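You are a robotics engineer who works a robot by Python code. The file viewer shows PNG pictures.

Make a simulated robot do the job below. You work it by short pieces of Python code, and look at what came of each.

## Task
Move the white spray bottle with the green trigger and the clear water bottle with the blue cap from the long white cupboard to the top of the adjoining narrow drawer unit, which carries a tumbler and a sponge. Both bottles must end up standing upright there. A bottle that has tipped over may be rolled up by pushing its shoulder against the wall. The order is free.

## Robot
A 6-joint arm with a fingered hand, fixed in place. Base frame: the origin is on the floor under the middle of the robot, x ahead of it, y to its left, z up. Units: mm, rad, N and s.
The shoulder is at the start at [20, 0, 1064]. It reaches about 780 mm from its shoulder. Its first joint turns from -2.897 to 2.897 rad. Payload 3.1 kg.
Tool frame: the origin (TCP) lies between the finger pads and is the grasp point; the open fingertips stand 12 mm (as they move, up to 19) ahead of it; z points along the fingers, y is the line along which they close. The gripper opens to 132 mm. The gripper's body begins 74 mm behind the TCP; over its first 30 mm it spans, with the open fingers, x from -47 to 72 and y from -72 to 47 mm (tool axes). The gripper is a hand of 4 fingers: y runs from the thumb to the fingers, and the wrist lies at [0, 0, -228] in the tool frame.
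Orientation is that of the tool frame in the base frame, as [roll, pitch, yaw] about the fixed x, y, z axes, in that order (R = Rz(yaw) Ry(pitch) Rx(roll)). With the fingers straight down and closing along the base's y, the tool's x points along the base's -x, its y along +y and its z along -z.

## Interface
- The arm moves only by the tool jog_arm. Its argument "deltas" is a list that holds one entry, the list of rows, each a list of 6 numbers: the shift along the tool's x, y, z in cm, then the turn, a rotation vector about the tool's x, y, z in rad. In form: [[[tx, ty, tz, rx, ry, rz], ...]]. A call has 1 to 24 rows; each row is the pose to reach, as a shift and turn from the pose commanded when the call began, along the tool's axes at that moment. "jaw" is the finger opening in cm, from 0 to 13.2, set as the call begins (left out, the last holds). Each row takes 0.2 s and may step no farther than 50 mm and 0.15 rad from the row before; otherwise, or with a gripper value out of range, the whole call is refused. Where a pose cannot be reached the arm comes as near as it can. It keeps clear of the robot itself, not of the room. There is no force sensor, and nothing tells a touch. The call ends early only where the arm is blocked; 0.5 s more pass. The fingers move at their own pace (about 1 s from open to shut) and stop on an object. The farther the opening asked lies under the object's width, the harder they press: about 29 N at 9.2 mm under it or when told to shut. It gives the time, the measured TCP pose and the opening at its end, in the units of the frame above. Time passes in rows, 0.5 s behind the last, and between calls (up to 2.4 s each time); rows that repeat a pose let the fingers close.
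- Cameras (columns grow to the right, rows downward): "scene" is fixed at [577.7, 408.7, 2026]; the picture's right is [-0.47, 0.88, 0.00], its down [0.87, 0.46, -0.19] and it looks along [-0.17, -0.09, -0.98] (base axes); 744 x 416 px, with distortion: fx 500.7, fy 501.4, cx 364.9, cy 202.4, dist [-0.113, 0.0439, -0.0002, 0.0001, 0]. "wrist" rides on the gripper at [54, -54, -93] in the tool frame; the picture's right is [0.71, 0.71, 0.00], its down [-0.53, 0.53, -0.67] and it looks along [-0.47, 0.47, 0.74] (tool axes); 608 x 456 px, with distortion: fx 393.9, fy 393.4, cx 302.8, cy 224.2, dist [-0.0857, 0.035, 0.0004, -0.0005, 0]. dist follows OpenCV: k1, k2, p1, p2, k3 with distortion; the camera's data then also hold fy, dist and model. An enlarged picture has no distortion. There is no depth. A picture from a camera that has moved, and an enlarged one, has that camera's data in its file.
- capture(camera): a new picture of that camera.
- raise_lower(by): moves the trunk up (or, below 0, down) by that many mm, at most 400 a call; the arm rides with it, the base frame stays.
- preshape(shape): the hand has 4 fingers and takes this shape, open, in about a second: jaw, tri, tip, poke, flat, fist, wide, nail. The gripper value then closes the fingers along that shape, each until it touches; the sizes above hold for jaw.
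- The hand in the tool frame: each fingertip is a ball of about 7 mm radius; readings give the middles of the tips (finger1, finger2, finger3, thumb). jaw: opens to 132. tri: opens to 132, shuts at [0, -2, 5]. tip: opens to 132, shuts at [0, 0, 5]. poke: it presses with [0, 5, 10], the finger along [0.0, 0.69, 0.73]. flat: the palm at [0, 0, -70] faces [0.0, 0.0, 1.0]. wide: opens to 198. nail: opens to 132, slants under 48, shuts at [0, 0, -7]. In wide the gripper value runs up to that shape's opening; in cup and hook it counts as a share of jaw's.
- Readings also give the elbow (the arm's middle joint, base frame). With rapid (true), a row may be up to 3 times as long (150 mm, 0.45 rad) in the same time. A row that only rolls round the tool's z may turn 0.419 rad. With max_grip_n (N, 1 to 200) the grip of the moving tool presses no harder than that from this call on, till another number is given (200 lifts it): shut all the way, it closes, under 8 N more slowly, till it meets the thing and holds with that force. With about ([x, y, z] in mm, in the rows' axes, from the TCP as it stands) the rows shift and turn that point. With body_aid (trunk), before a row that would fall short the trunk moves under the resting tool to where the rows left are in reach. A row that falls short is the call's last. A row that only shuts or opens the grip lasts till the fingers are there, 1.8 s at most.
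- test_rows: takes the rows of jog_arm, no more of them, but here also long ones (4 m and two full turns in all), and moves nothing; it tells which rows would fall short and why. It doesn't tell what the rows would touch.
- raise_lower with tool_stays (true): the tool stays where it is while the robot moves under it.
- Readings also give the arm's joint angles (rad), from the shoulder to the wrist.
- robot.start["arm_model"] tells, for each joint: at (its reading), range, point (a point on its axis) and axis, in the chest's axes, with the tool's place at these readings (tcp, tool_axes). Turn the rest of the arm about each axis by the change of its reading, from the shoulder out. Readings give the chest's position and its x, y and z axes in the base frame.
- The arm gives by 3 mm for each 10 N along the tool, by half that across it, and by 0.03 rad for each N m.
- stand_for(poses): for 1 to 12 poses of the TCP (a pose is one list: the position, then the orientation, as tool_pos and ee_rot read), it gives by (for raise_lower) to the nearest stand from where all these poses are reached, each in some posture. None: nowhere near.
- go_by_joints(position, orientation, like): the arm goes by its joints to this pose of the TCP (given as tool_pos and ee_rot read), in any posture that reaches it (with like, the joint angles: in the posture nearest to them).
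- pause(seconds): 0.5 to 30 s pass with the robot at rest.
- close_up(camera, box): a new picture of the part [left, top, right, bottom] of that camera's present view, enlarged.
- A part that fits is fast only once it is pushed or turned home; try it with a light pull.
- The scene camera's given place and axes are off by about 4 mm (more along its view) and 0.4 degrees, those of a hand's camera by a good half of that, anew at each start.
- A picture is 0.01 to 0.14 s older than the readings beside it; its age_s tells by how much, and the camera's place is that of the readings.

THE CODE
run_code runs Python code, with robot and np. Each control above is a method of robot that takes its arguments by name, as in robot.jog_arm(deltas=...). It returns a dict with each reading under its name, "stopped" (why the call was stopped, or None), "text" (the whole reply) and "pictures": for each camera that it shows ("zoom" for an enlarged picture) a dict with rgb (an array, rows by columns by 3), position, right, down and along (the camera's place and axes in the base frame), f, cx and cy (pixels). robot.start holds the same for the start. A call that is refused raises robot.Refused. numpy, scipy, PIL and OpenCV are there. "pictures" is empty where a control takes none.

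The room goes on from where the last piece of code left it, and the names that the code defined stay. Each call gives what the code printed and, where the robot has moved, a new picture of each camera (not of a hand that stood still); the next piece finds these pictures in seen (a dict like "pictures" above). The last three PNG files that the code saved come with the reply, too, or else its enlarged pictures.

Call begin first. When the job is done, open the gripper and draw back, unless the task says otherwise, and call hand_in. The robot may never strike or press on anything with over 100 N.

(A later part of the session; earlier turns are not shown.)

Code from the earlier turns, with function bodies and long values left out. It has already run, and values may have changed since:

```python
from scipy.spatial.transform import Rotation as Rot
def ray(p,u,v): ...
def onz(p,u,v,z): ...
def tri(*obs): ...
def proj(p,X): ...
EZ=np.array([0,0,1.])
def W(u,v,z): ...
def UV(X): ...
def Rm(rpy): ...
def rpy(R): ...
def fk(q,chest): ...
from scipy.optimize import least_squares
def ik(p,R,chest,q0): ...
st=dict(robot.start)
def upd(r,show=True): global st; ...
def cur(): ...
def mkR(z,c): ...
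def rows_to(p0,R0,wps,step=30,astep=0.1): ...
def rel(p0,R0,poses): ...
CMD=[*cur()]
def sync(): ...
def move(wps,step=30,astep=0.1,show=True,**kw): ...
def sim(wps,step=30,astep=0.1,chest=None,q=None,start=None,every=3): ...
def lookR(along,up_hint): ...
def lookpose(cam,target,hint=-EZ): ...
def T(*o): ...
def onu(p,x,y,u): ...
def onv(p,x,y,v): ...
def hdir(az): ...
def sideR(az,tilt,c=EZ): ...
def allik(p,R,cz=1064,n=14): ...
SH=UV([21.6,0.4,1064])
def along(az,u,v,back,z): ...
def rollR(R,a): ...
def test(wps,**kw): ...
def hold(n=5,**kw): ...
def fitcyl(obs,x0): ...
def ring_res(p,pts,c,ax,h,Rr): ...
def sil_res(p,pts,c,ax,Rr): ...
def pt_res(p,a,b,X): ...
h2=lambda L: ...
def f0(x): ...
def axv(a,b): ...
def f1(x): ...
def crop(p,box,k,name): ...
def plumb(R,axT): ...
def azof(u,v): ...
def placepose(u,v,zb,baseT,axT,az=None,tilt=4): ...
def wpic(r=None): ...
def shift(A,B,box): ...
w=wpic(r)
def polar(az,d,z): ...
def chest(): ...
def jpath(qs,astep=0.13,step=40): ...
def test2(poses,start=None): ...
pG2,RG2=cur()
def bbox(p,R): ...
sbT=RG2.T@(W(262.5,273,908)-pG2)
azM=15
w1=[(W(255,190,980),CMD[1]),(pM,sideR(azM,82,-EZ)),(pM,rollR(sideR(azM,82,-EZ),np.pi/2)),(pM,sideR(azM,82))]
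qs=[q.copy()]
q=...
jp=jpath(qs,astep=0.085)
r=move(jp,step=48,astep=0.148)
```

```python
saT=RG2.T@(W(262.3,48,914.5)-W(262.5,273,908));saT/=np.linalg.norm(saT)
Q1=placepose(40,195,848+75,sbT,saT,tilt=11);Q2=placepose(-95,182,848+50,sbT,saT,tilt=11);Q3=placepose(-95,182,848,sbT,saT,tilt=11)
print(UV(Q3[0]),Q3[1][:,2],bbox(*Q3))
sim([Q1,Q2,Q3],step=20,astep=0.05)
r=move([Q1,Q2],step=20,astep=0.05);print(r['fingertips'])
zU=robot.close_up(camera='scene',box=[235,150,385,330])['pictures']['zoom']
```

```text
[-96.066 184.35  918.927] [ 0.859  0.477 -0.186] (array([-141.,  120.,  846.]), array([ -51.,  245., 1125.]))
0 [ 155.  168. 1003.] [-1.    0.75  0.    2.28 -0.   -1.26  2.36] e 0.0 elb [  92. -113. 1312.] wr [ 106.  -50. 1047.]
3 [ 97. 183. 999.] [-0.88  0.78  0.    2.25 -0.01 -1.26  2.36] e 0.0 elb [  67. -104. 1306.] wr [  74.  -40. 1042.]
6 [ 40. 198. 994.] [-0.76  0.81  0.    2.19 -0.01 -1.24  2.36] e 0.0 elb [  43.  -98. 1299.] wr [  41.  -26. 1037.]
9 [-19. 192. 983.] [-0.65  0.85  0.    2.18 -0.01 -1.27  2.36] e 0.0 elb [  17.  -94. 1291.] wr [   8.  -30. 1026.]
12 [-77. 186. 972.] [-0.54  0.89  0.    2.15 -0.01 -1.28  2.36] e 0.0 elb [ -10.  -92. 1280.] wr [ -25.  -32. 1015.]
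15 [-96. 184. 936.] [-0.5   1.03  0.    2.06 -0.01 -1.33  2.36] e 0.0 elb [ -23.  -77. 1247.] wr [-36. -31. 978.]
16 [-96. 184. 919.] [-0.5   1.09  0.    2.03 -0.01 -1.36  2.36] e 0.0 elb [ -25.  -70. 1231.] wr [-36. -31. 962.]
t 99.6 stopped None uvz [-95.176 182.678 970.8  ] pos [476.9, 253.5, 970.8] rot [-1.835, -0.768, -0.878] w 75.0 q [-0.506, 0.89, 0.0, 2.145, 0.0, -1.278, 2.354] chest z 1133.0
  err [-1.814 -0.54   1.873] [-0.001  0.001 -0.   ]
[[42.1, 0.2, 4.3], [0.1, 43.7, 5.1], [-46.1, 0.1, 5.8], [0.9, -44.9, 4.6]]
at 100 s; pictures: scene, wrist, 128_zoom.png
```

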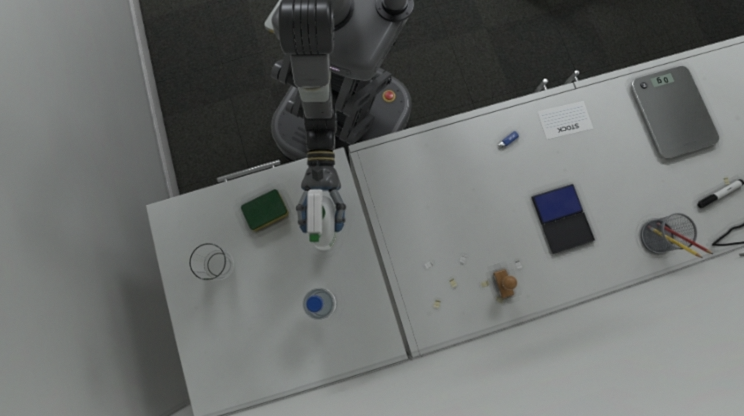

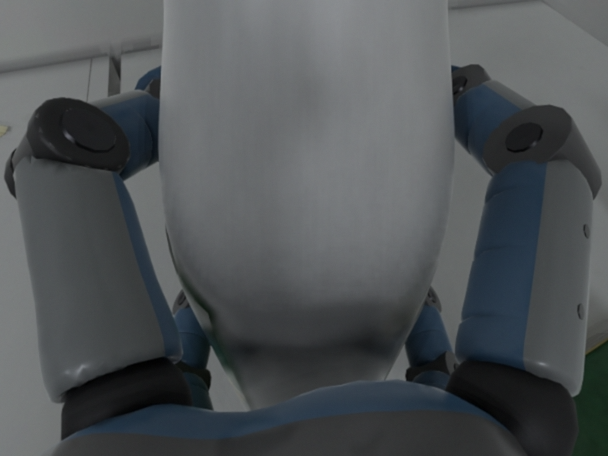

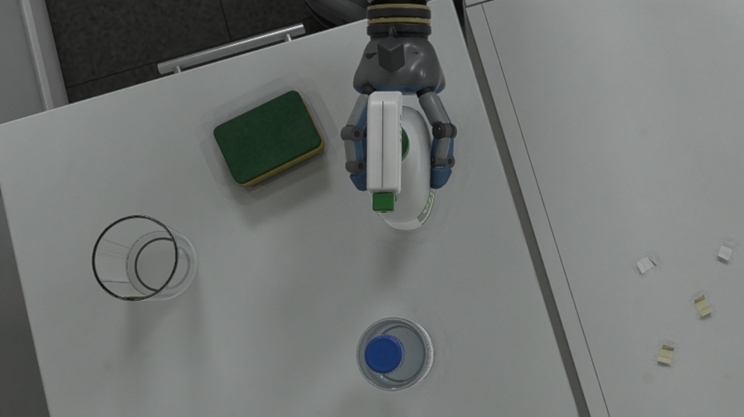

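```python
r=move([(Q3[0]+14*EZ,Q3[1])],step=10)
ref=wpic(r);ft0=np.array(r['fingertips'])
def stepdown(dzs):
    global r,w
    for dz in dzs:
        r=move([(Q3[0]+dz*EZ,Q3[1])],step=3,show=False);w=wpic(r);p,R=cur()
        sh=[shift(ref,w,b) for b in ((160,225,260,385),(380,225,455,370),(20,90,160,200),(460,90,600,200))]
        print(dz,'base z',UV(p+R@sbT)[2].round(1),'err',(p-CMD[0]).round(1),Rot.from_matrix(R@CMD[1].T).as_rotvec(),*sh,r['gripper_width'],np.abs(np.array(r['fingertips'])-ft0).max().round(1))
        if np.abs(sh).max()>1.0 or (p-CMD[0])[2]>4: break
stepdown((10,7,4,2,0,-2))
```

```text
t 100.9 stopped None uvz [-95.668 183.177 933.9  ] pos [477.6, 253.5, 933.9] rot [-1.835, -0.768, -0.878] w 75.0 q [-0.504, 1.026, 0.0, 2.075, -0.002, -1.344, 2.354] chest z 1133.0
  err [-1.114 -0.54   0.973] [-0.001  0.001 -0.   ]
10 base z 860.0 err [-2. -0.  2.] [-0.003  0.002 -0.001] [-0.08  0.04] [ 0.47 -0.07] [-0.01 -0.1 ] [-0.03 -0.03] 75.0 0.0
7 base z 856.0 err [-1.5 -0.3  1. ] [-0.003  0.002 -0.001] [-0.1   0.01] [0.48 0.06] [-0.27 -0.07] [-0.05 -0.07] 75.1 2.0
4 base z 854.2 err [-2.4 -0.1  2.2] [-0.004 -0.    -0.001] [-0.26  0.11] [ 0.49 -0.07] [-0.32 -0.13] [ 0.24 -0.04] 75.1 2.0
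2 base z 853.5 err [-1.7 -0.8  3.5] [ 0.003 -0.004 -0.001] [-0.32  0.23] [0.86 0.06] [-0.55 -0.14] [0.22 0.02] 75.1 2.0
0 base z 853.0 err [-1.8 -0.8  5. ] [ 0.004 -0.009 -0.002] [-0.65  0.46] [1.07 0.14] [-0.57 -0.15] [ 0.38 -0.04] 75.1 2.0
at 105 s; pictures: scene, wrist
```

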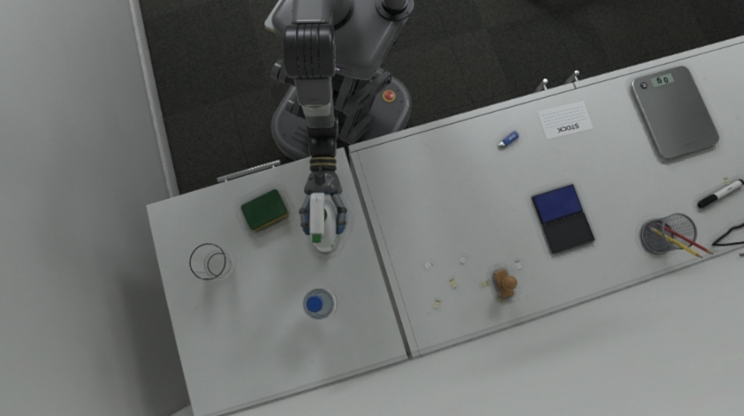

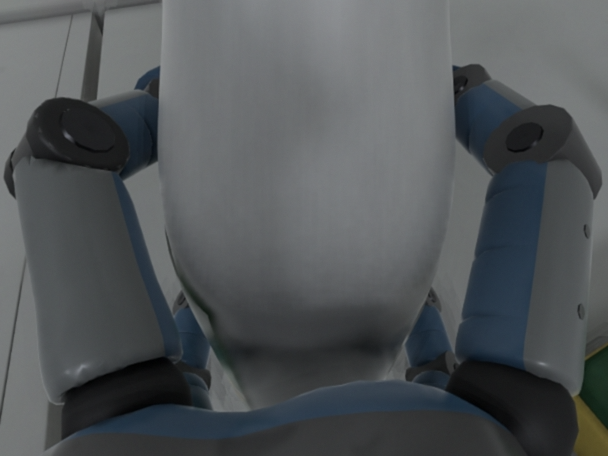

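```python
r=move([(Q3[0]+2.5*EZ,Q3[1])],step=3)
for j in (7.4,8.2,9.2,10.5,12.2):
    r=upd(robot.jog_arm(deltas=[[[0]*6]*2],jaw=j),False);print(j,r['gripper_width'],r['fingertips'])
zH=robot.close_up(camera='scene',box=[275,175,370,265])['pictures']['zoom']
```

```text
t 105.3 stopped None uvz [-95.53 182.61 924.3 ] pos [477.1, 253.2, 924.3] rot [-1.828, -0.767, -0.885] w 75.1 q [-0.503, 1.068, 0.0, 2.049, -0.003, -1.365, 2.358] chest z 1132.8
  err [-1.614 -0.84   2.873] [ 0.003 -0.002 -0.002]
7.4 78.2 [[42.7, 0.1, 5.0], [0.1, 43.7, 5.1], [-46.9, 0.5, 4.9], [0.1, -48.0, 4.9]]
8.2 82.5 [[44.3, -0.1, 5.1], [-0.4, 46.9, 5.1], [-48.3, -0.5, 4.0], [-0.6, -48.8, 4.7]]
9.2 93.7 [[52.7, 0.2, 4.8], [-0.1, 53.3, 6.3], [-53.1, -0.3, 5.3], [0.5, -53.0, 5.7]]
10.5 103.4 [[58.7, -0.4, 4.6], [-0.1, 58.6, 6.6], [-59.1, -0.4, 4.8], [-0.5, -59.7, 6.0]]
12.2 122.7 [[68.3, 0.6, 4.6], [0.1, 69.2, 5.0], [-68.1, 0.1, 4.5], [0.5, -68.3, 6.0]]
at 110 s; pictures: scene, wrist, 149_zoom.png
```

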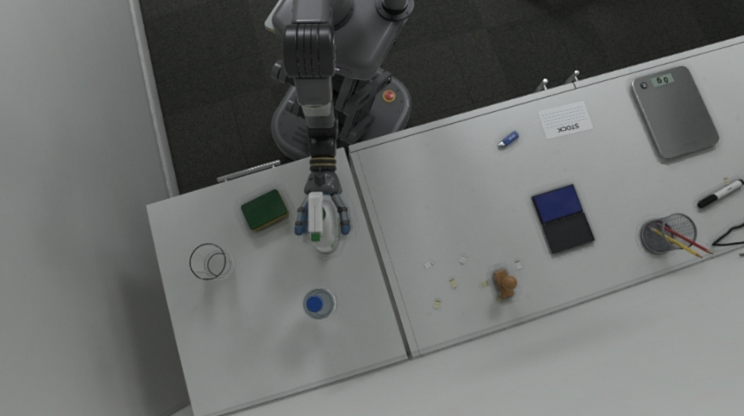

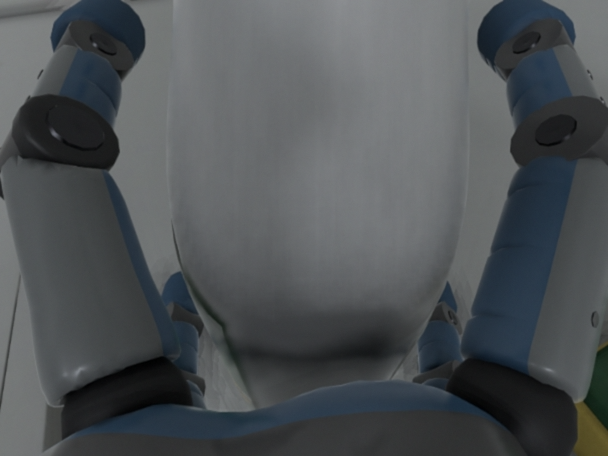

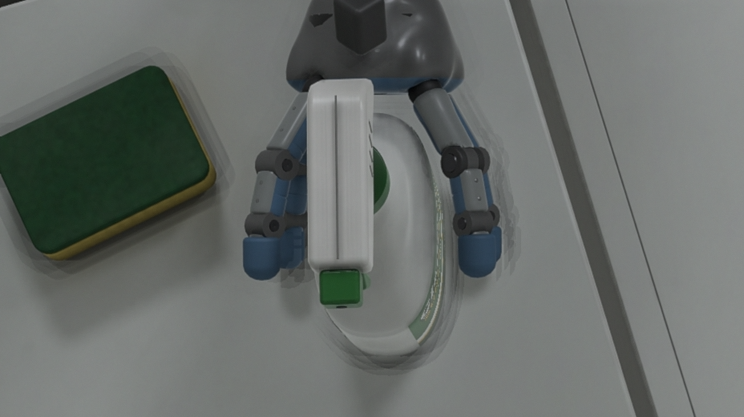

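```python
zt=CMD[1][:,2];p0=CMD[0].copy();side=np.cross(EZ,zt);side/=np.linalg.norm(side)
wps=[(p0-zt*20+3*EZ-side*1.0,CMD[1]),(p0-zt*90+8*EZ-side*1.0,CMD[1])]
sim(wps,step=12);test(wps)
r=move(wps,step=12)
```

```text
0 [-94. 175. 925.] [-0.5   1.06  0.    2.08 -0.01 -1.39  2.36] e 0.0 elb [ -25.  -73. 1238.] wr [-34. -41. 967.]
3 [-86. 143. 934.] [-0.5   1.02  0.    2.23 -0.01 -1.49  2.35] e 0.0 elb [ -24.  -78. 1249.] wr [-26. -73. 977.]
6 [-76. 110. 943.] [-0.5   0.99  0.    2.37 -0.01 -1.6   2.35] e 0.0 elb [ -24.  -82. 1257.] wr [ -17. -106.  986.]
7 [-73.  99. 946.] [-0.49  0.98  0.    2.42 -0.01 -1.64  2.35] e 0.0 elb [ -24.  -82. 1259.] wr [ -14. -117.  989.]
every row is in reach
fingertips at the last pose, as now bent (base frame): [[436.0, 175.0, 994.0], [420.0, 166.0, 899.0], [374.0, 250.0, 899.0], [390.0, 259.0, 994.0]]
t 112.0 stopped None uvz [-72.642  98.302 948.6  ] pos [401.0, 210.3, 948.6] rot [-1.837, -0.769, -0.877] w 122.7 q [-0.499, 0.965, 0.0, 2.431, -0.007, -1.637, 2.353] chest z 1132.8
  err [-0.917  0.096  2.395] [-0.003  0.002 -0.001]
at 112 s; pictures: scene, wrist
```

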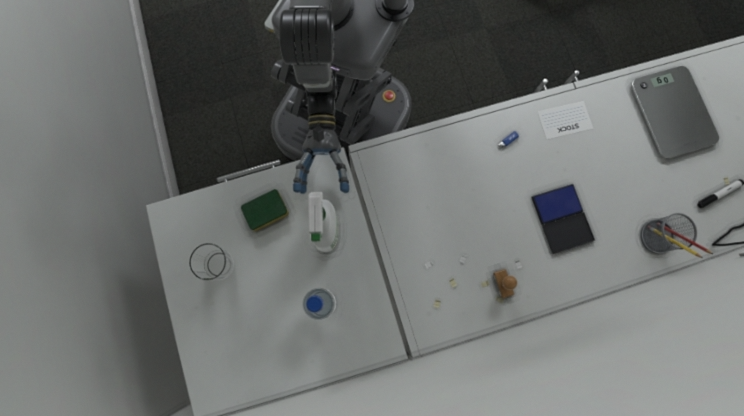

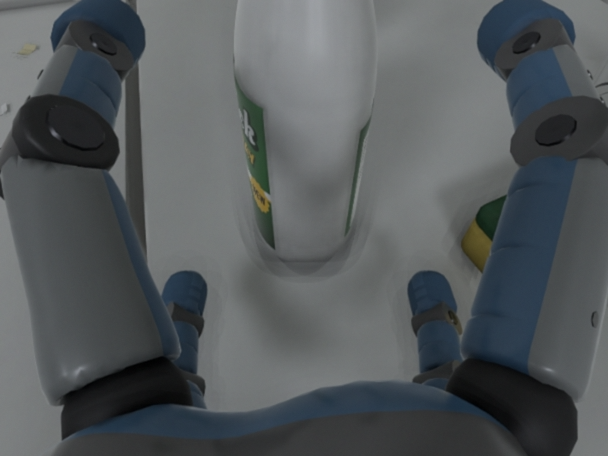

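```python
h=zt.copy();h[2]=0;h/=np.linalg.norm(h)
wps=[(CMD[0]-h*22,CMD[1])];sim(wps)
r=move(wps,step=12)
e=cur()[0]-CMD[0]
r=upd(robot.raise_lower(by=110));CMD[0]=cur()[0]-e
q=np.array(st['joint angles']);q2=q.copy();q2[0]=-1.0
jp=jpath([q,q2]);print([UV(p).round() for p,R in jp])
r=move(jp,step=48,astep=0.148,jaw=13.2)
upd(robot.pause(seconds=2))
z=robot.close_up(camera='scene',box=[170,150,430,370])
z=robot.close_up(camera='scene',box=[400,90,744,330])
```

```text
0 [-67.  78. 946.] [-0.49  1.    0.    2.49 -0.01 -1.73  2.35] e 0.0 elb [ -24.  -81. 1255.] wr [  -8. -138.  989.]
t 113.4 stopped None uvz [-68.407  77.059 947.8  ] pos [382.9, 198.4, 947.8] rot [-1.837, -0.769, -0.877] w 122.7 q [-0.499, 0.984, 0.0, 2.503, -0.007, -1.728, 2.353] chest z 1132.8
  err [ 0.211 -1.114  1.595] [-0.003  0.002 -0.001]
t 115.2 stopped None uvz [ -66.639   76.976 1056.5  ] pos [381.6, 199.6, 1056.5] rot [-1.837, -0.769, -0.877] w 122.7 q [-0.497, 0.993, 0.0, 2.498, -0.009, -1.731, 2.353] chest z 1244.8
[array([ -32.,   85., 1059.]), array([   2.,   90., 1059.]), array([  36.,   92., 1059.]), array([  71.,   92., 1059.]), array([ 105.,   88., 1059.]), array([ 139.,   82., 1059.])]
t 116.1 stopped None uvz [ -19.268   86.192 1063.1  ] pos [354.9, 239.8, 1063.1] rot [-1.84, -0.767, -0.767] w 132.4 q [-0.62, 0.963, 0.0, 2.517, 0.005, -1.719, 2.356] chest z 1244.4
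  err [ 114.123 -109.696    3.802] [-0.003  0.003 -0.394]
t 118.1 stopped None uvz [ -19.055   86.402 1063.4  ] pos [354.9, 240.1, 1063.4] rot [-1.84, -0.769, -0.766] w 132.4 q [-0.62, 0.963, 0.0, 2.517, 0.005, -1.719, 2.356] chest z 1244.4
at 118 s; pictures: scene, wrist, 158_zoom.png, 159_zoom.png
```

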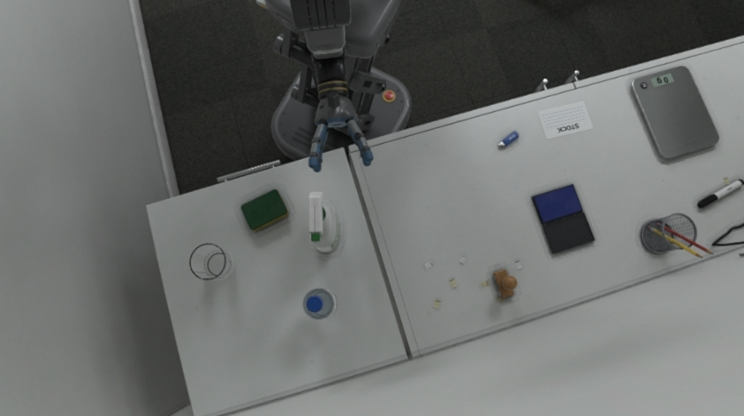

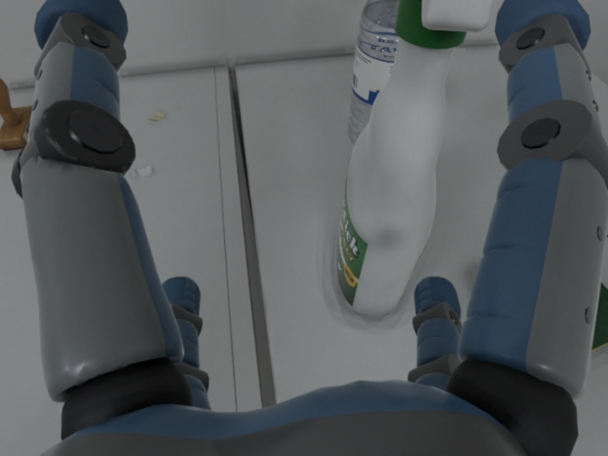

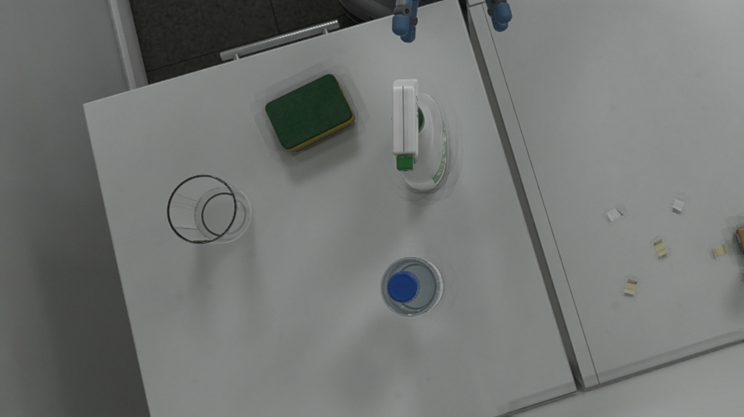

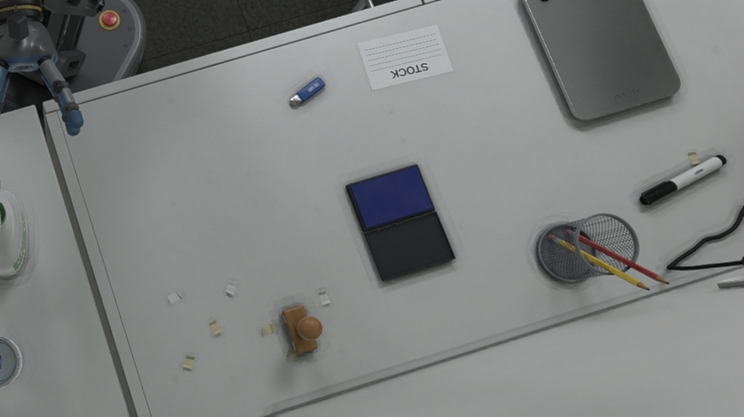

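```python
print(r['text'])
sync()
wps=[(polar(-4,430,1090),sideR(-4,14)),(polar(8,470,1120),sideR(8,16)),(polar(18,480,1130),sideR(18,16))]
sim(wps);test(wps)
```

```text
time_s: 116.1
tool_pos: [354.9, 239.8, 1063.1]
ee_rot: [-1.84, -0.767, -0.767]
gripper_width: 132.4
shape: jaw
fingertips: [[72.2, 0.0, 4.8], [0.2, 73.2, 5.3], [-73.2, 0.3, 4.9], [-0.7, -73.5, 5.2]]
joint angles: [-0.62, 0.963, 0.0, 2.517, 0.005, -1.719, 2.356]
elbow: [218.7, 142.5, 1375.6]
out of reach, approached as far as the arm can: row 2 (row 2: the arm would meet the robot's body; short by 21.0 mm and 0.052 rad)
joints allow a turn about the tool's z of: [0.524, -5.236]
trunk travel left (down, up): [-368.0, 17.0]
chest position: [0.9, 2.7, 1244.4]
chest axes: [[1.0, 0.0, -0.0011], [0.0, 1.0, -0.0011], [0.0011, 0.0011, 1.0]]
0 [  -2.   98. 1077.] [-0.66  0.87  0.    2.52 -0.   -1.6   2.35] e 0.0 elb [  19.  -89. 1397.] wr [  23. -123. 1126.]
3 [  62.  128. 1105.] [-0.81  0.69  0.    2.48 -0.   -1.34  2.36] e 0.0 elb [  53. -118. 1435.] wr [  54.  -92. 1164.]
6 [ 137.  143. 1123.] [-0.97  0.61  0.    2.4  -0.01 -1.17  2.36] e 0.0 elb [  82. -137. 1450.] wr [  94.  -72. 1186.]
8 [ 193.  137. 1130.] [-1.08  0.6   0.    2.38 -0.01 -1.12  2.36] e 0.0 elb [ 101. -146. 1454.] wr [ 125.  -71. 1193.]
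every row is in reach
fingertips at the last pose, as now bent (base frame): [[297.0, 418.0, 1179.0], [284.0, 393.0, 1080.0], [192.0, 440.0, 1079.0], [205.0, 465.0, 1179.0]]
at 118 s; pictures: scene, wrist
```

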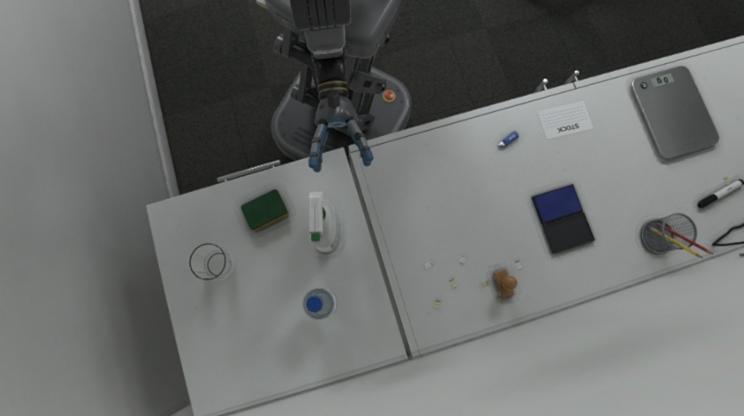

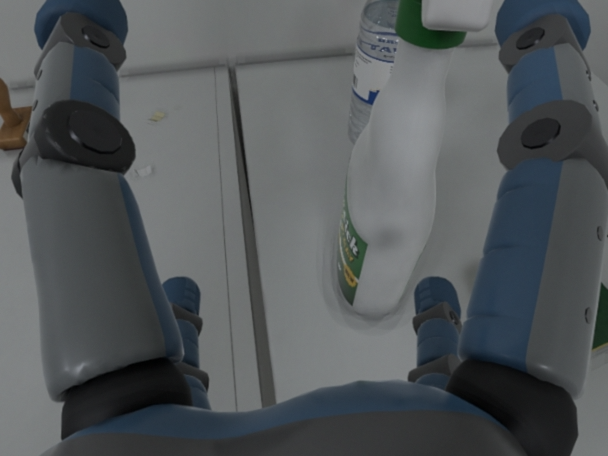

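```python
wps=[(polar(-1,425,1100),sideR(-1,16)),(polar(8,465,1120),sideR(8,16)),(polar(20,480,1120),sideR(20,16))]
poses=rows_to(CMD[0],CMD[1],wps,20,0.08)
t=robot.test_rows(deltas=[rel(CMD[0],CMD[1],poses)]);print(t['text'][:200])
if t['text'].startswith('every row'):
    r=move(wps,step=20,astep=0.08);print(r['text'])
    upd(robot.pause(seconds=3))
    z=robot.close_up(camera='scene',box=[230,170,400,330])['pictures']['zoom']
```

```text
every row is in reach
fingertips at the last pose, as now bent (base frame): [[282.0, 427.0, 1169.0], [270.0, 402.0, 1070.0], [177.0, 446.0, 1069.0], [188.0, 471.0, 1169.0]]
t 121.4 stopped None uvz [ 207.032  129.726 1121.4  ] pos [227.0, 431.5, 1121.4] rot [-1.958, -0.747, -0.168] w 132.4 q [-1.115, 0.627, 0.0, 2.379, -0.021, -1.157, 2.358] chest z 1242.8
  err [-0.489 -2.501  1.4  ] [-0.001  0.001  0.005]
time_s: 121.4
tool_pos: [227.0, 431.5, 1121.4]
ee_rot: [-1.958, -0.747, -0.168]
gripper_width: 132.4
shape: jaw
fingertips: [[72.2, 0.0, 4.8], [0.2, 73.2, 5.3], [-73.2, 0.3, 4.9], [0.4, -73.0, 5.8]]
joint angles: [-1.115, 0.627, 0.0, 2.379, -0.021, -1.157, 2.358]
elbow: [103.7, 170.1, 1447.3]
joints allow a turn about the tool's z of: [0.524, -5.236]
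trunk travel left (down, up): [-368.0, 17.0]
chest position: [0.3, 1.7, 1242.8]
chest axes: [[1.0, 0.0, -0.0007], [0.0, 1.0, -0.0015], [0.0007, 0.0015, 1.0]]
t 124.4 stopped None uvz [ 207.175  129.867 1121.5  ] pos [227.0, 431.7, 1121.5] rot [-1.955, -0.749, -0.167] w 132.4 q [-1.115, 0.627, 0.0, 2.379, -0.021, -1.157, 2.36] chest z 1242.8
at 124 s; pictures: scene, wrist, 166_zoom.png
```

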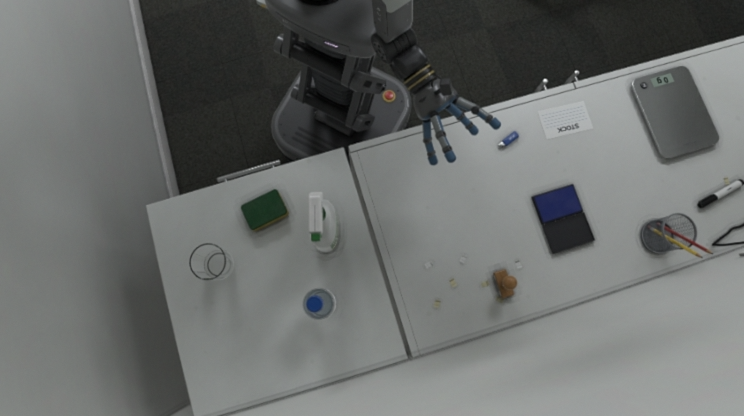

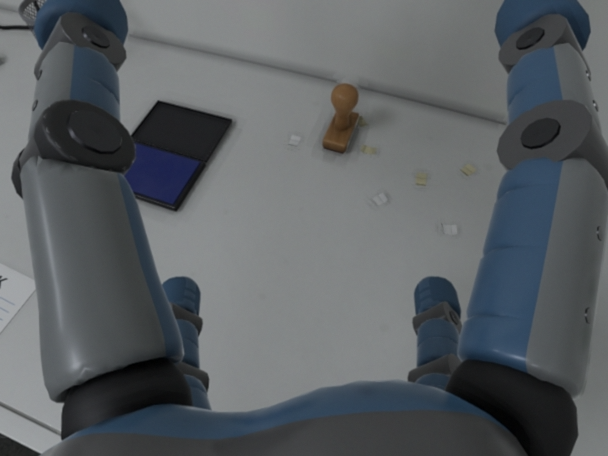

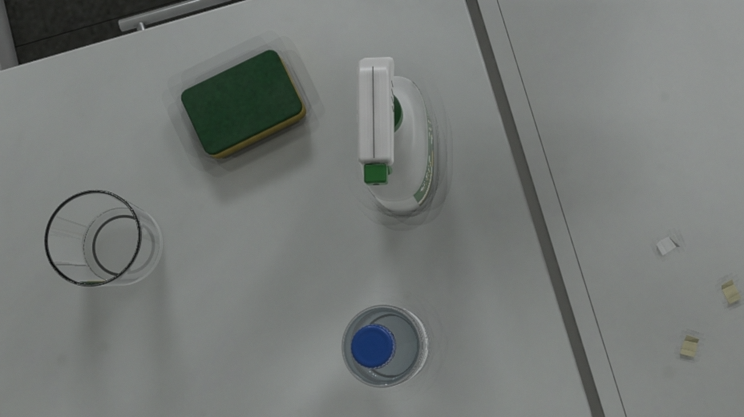

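Request:
hand_in()

```text
Handed in.
```

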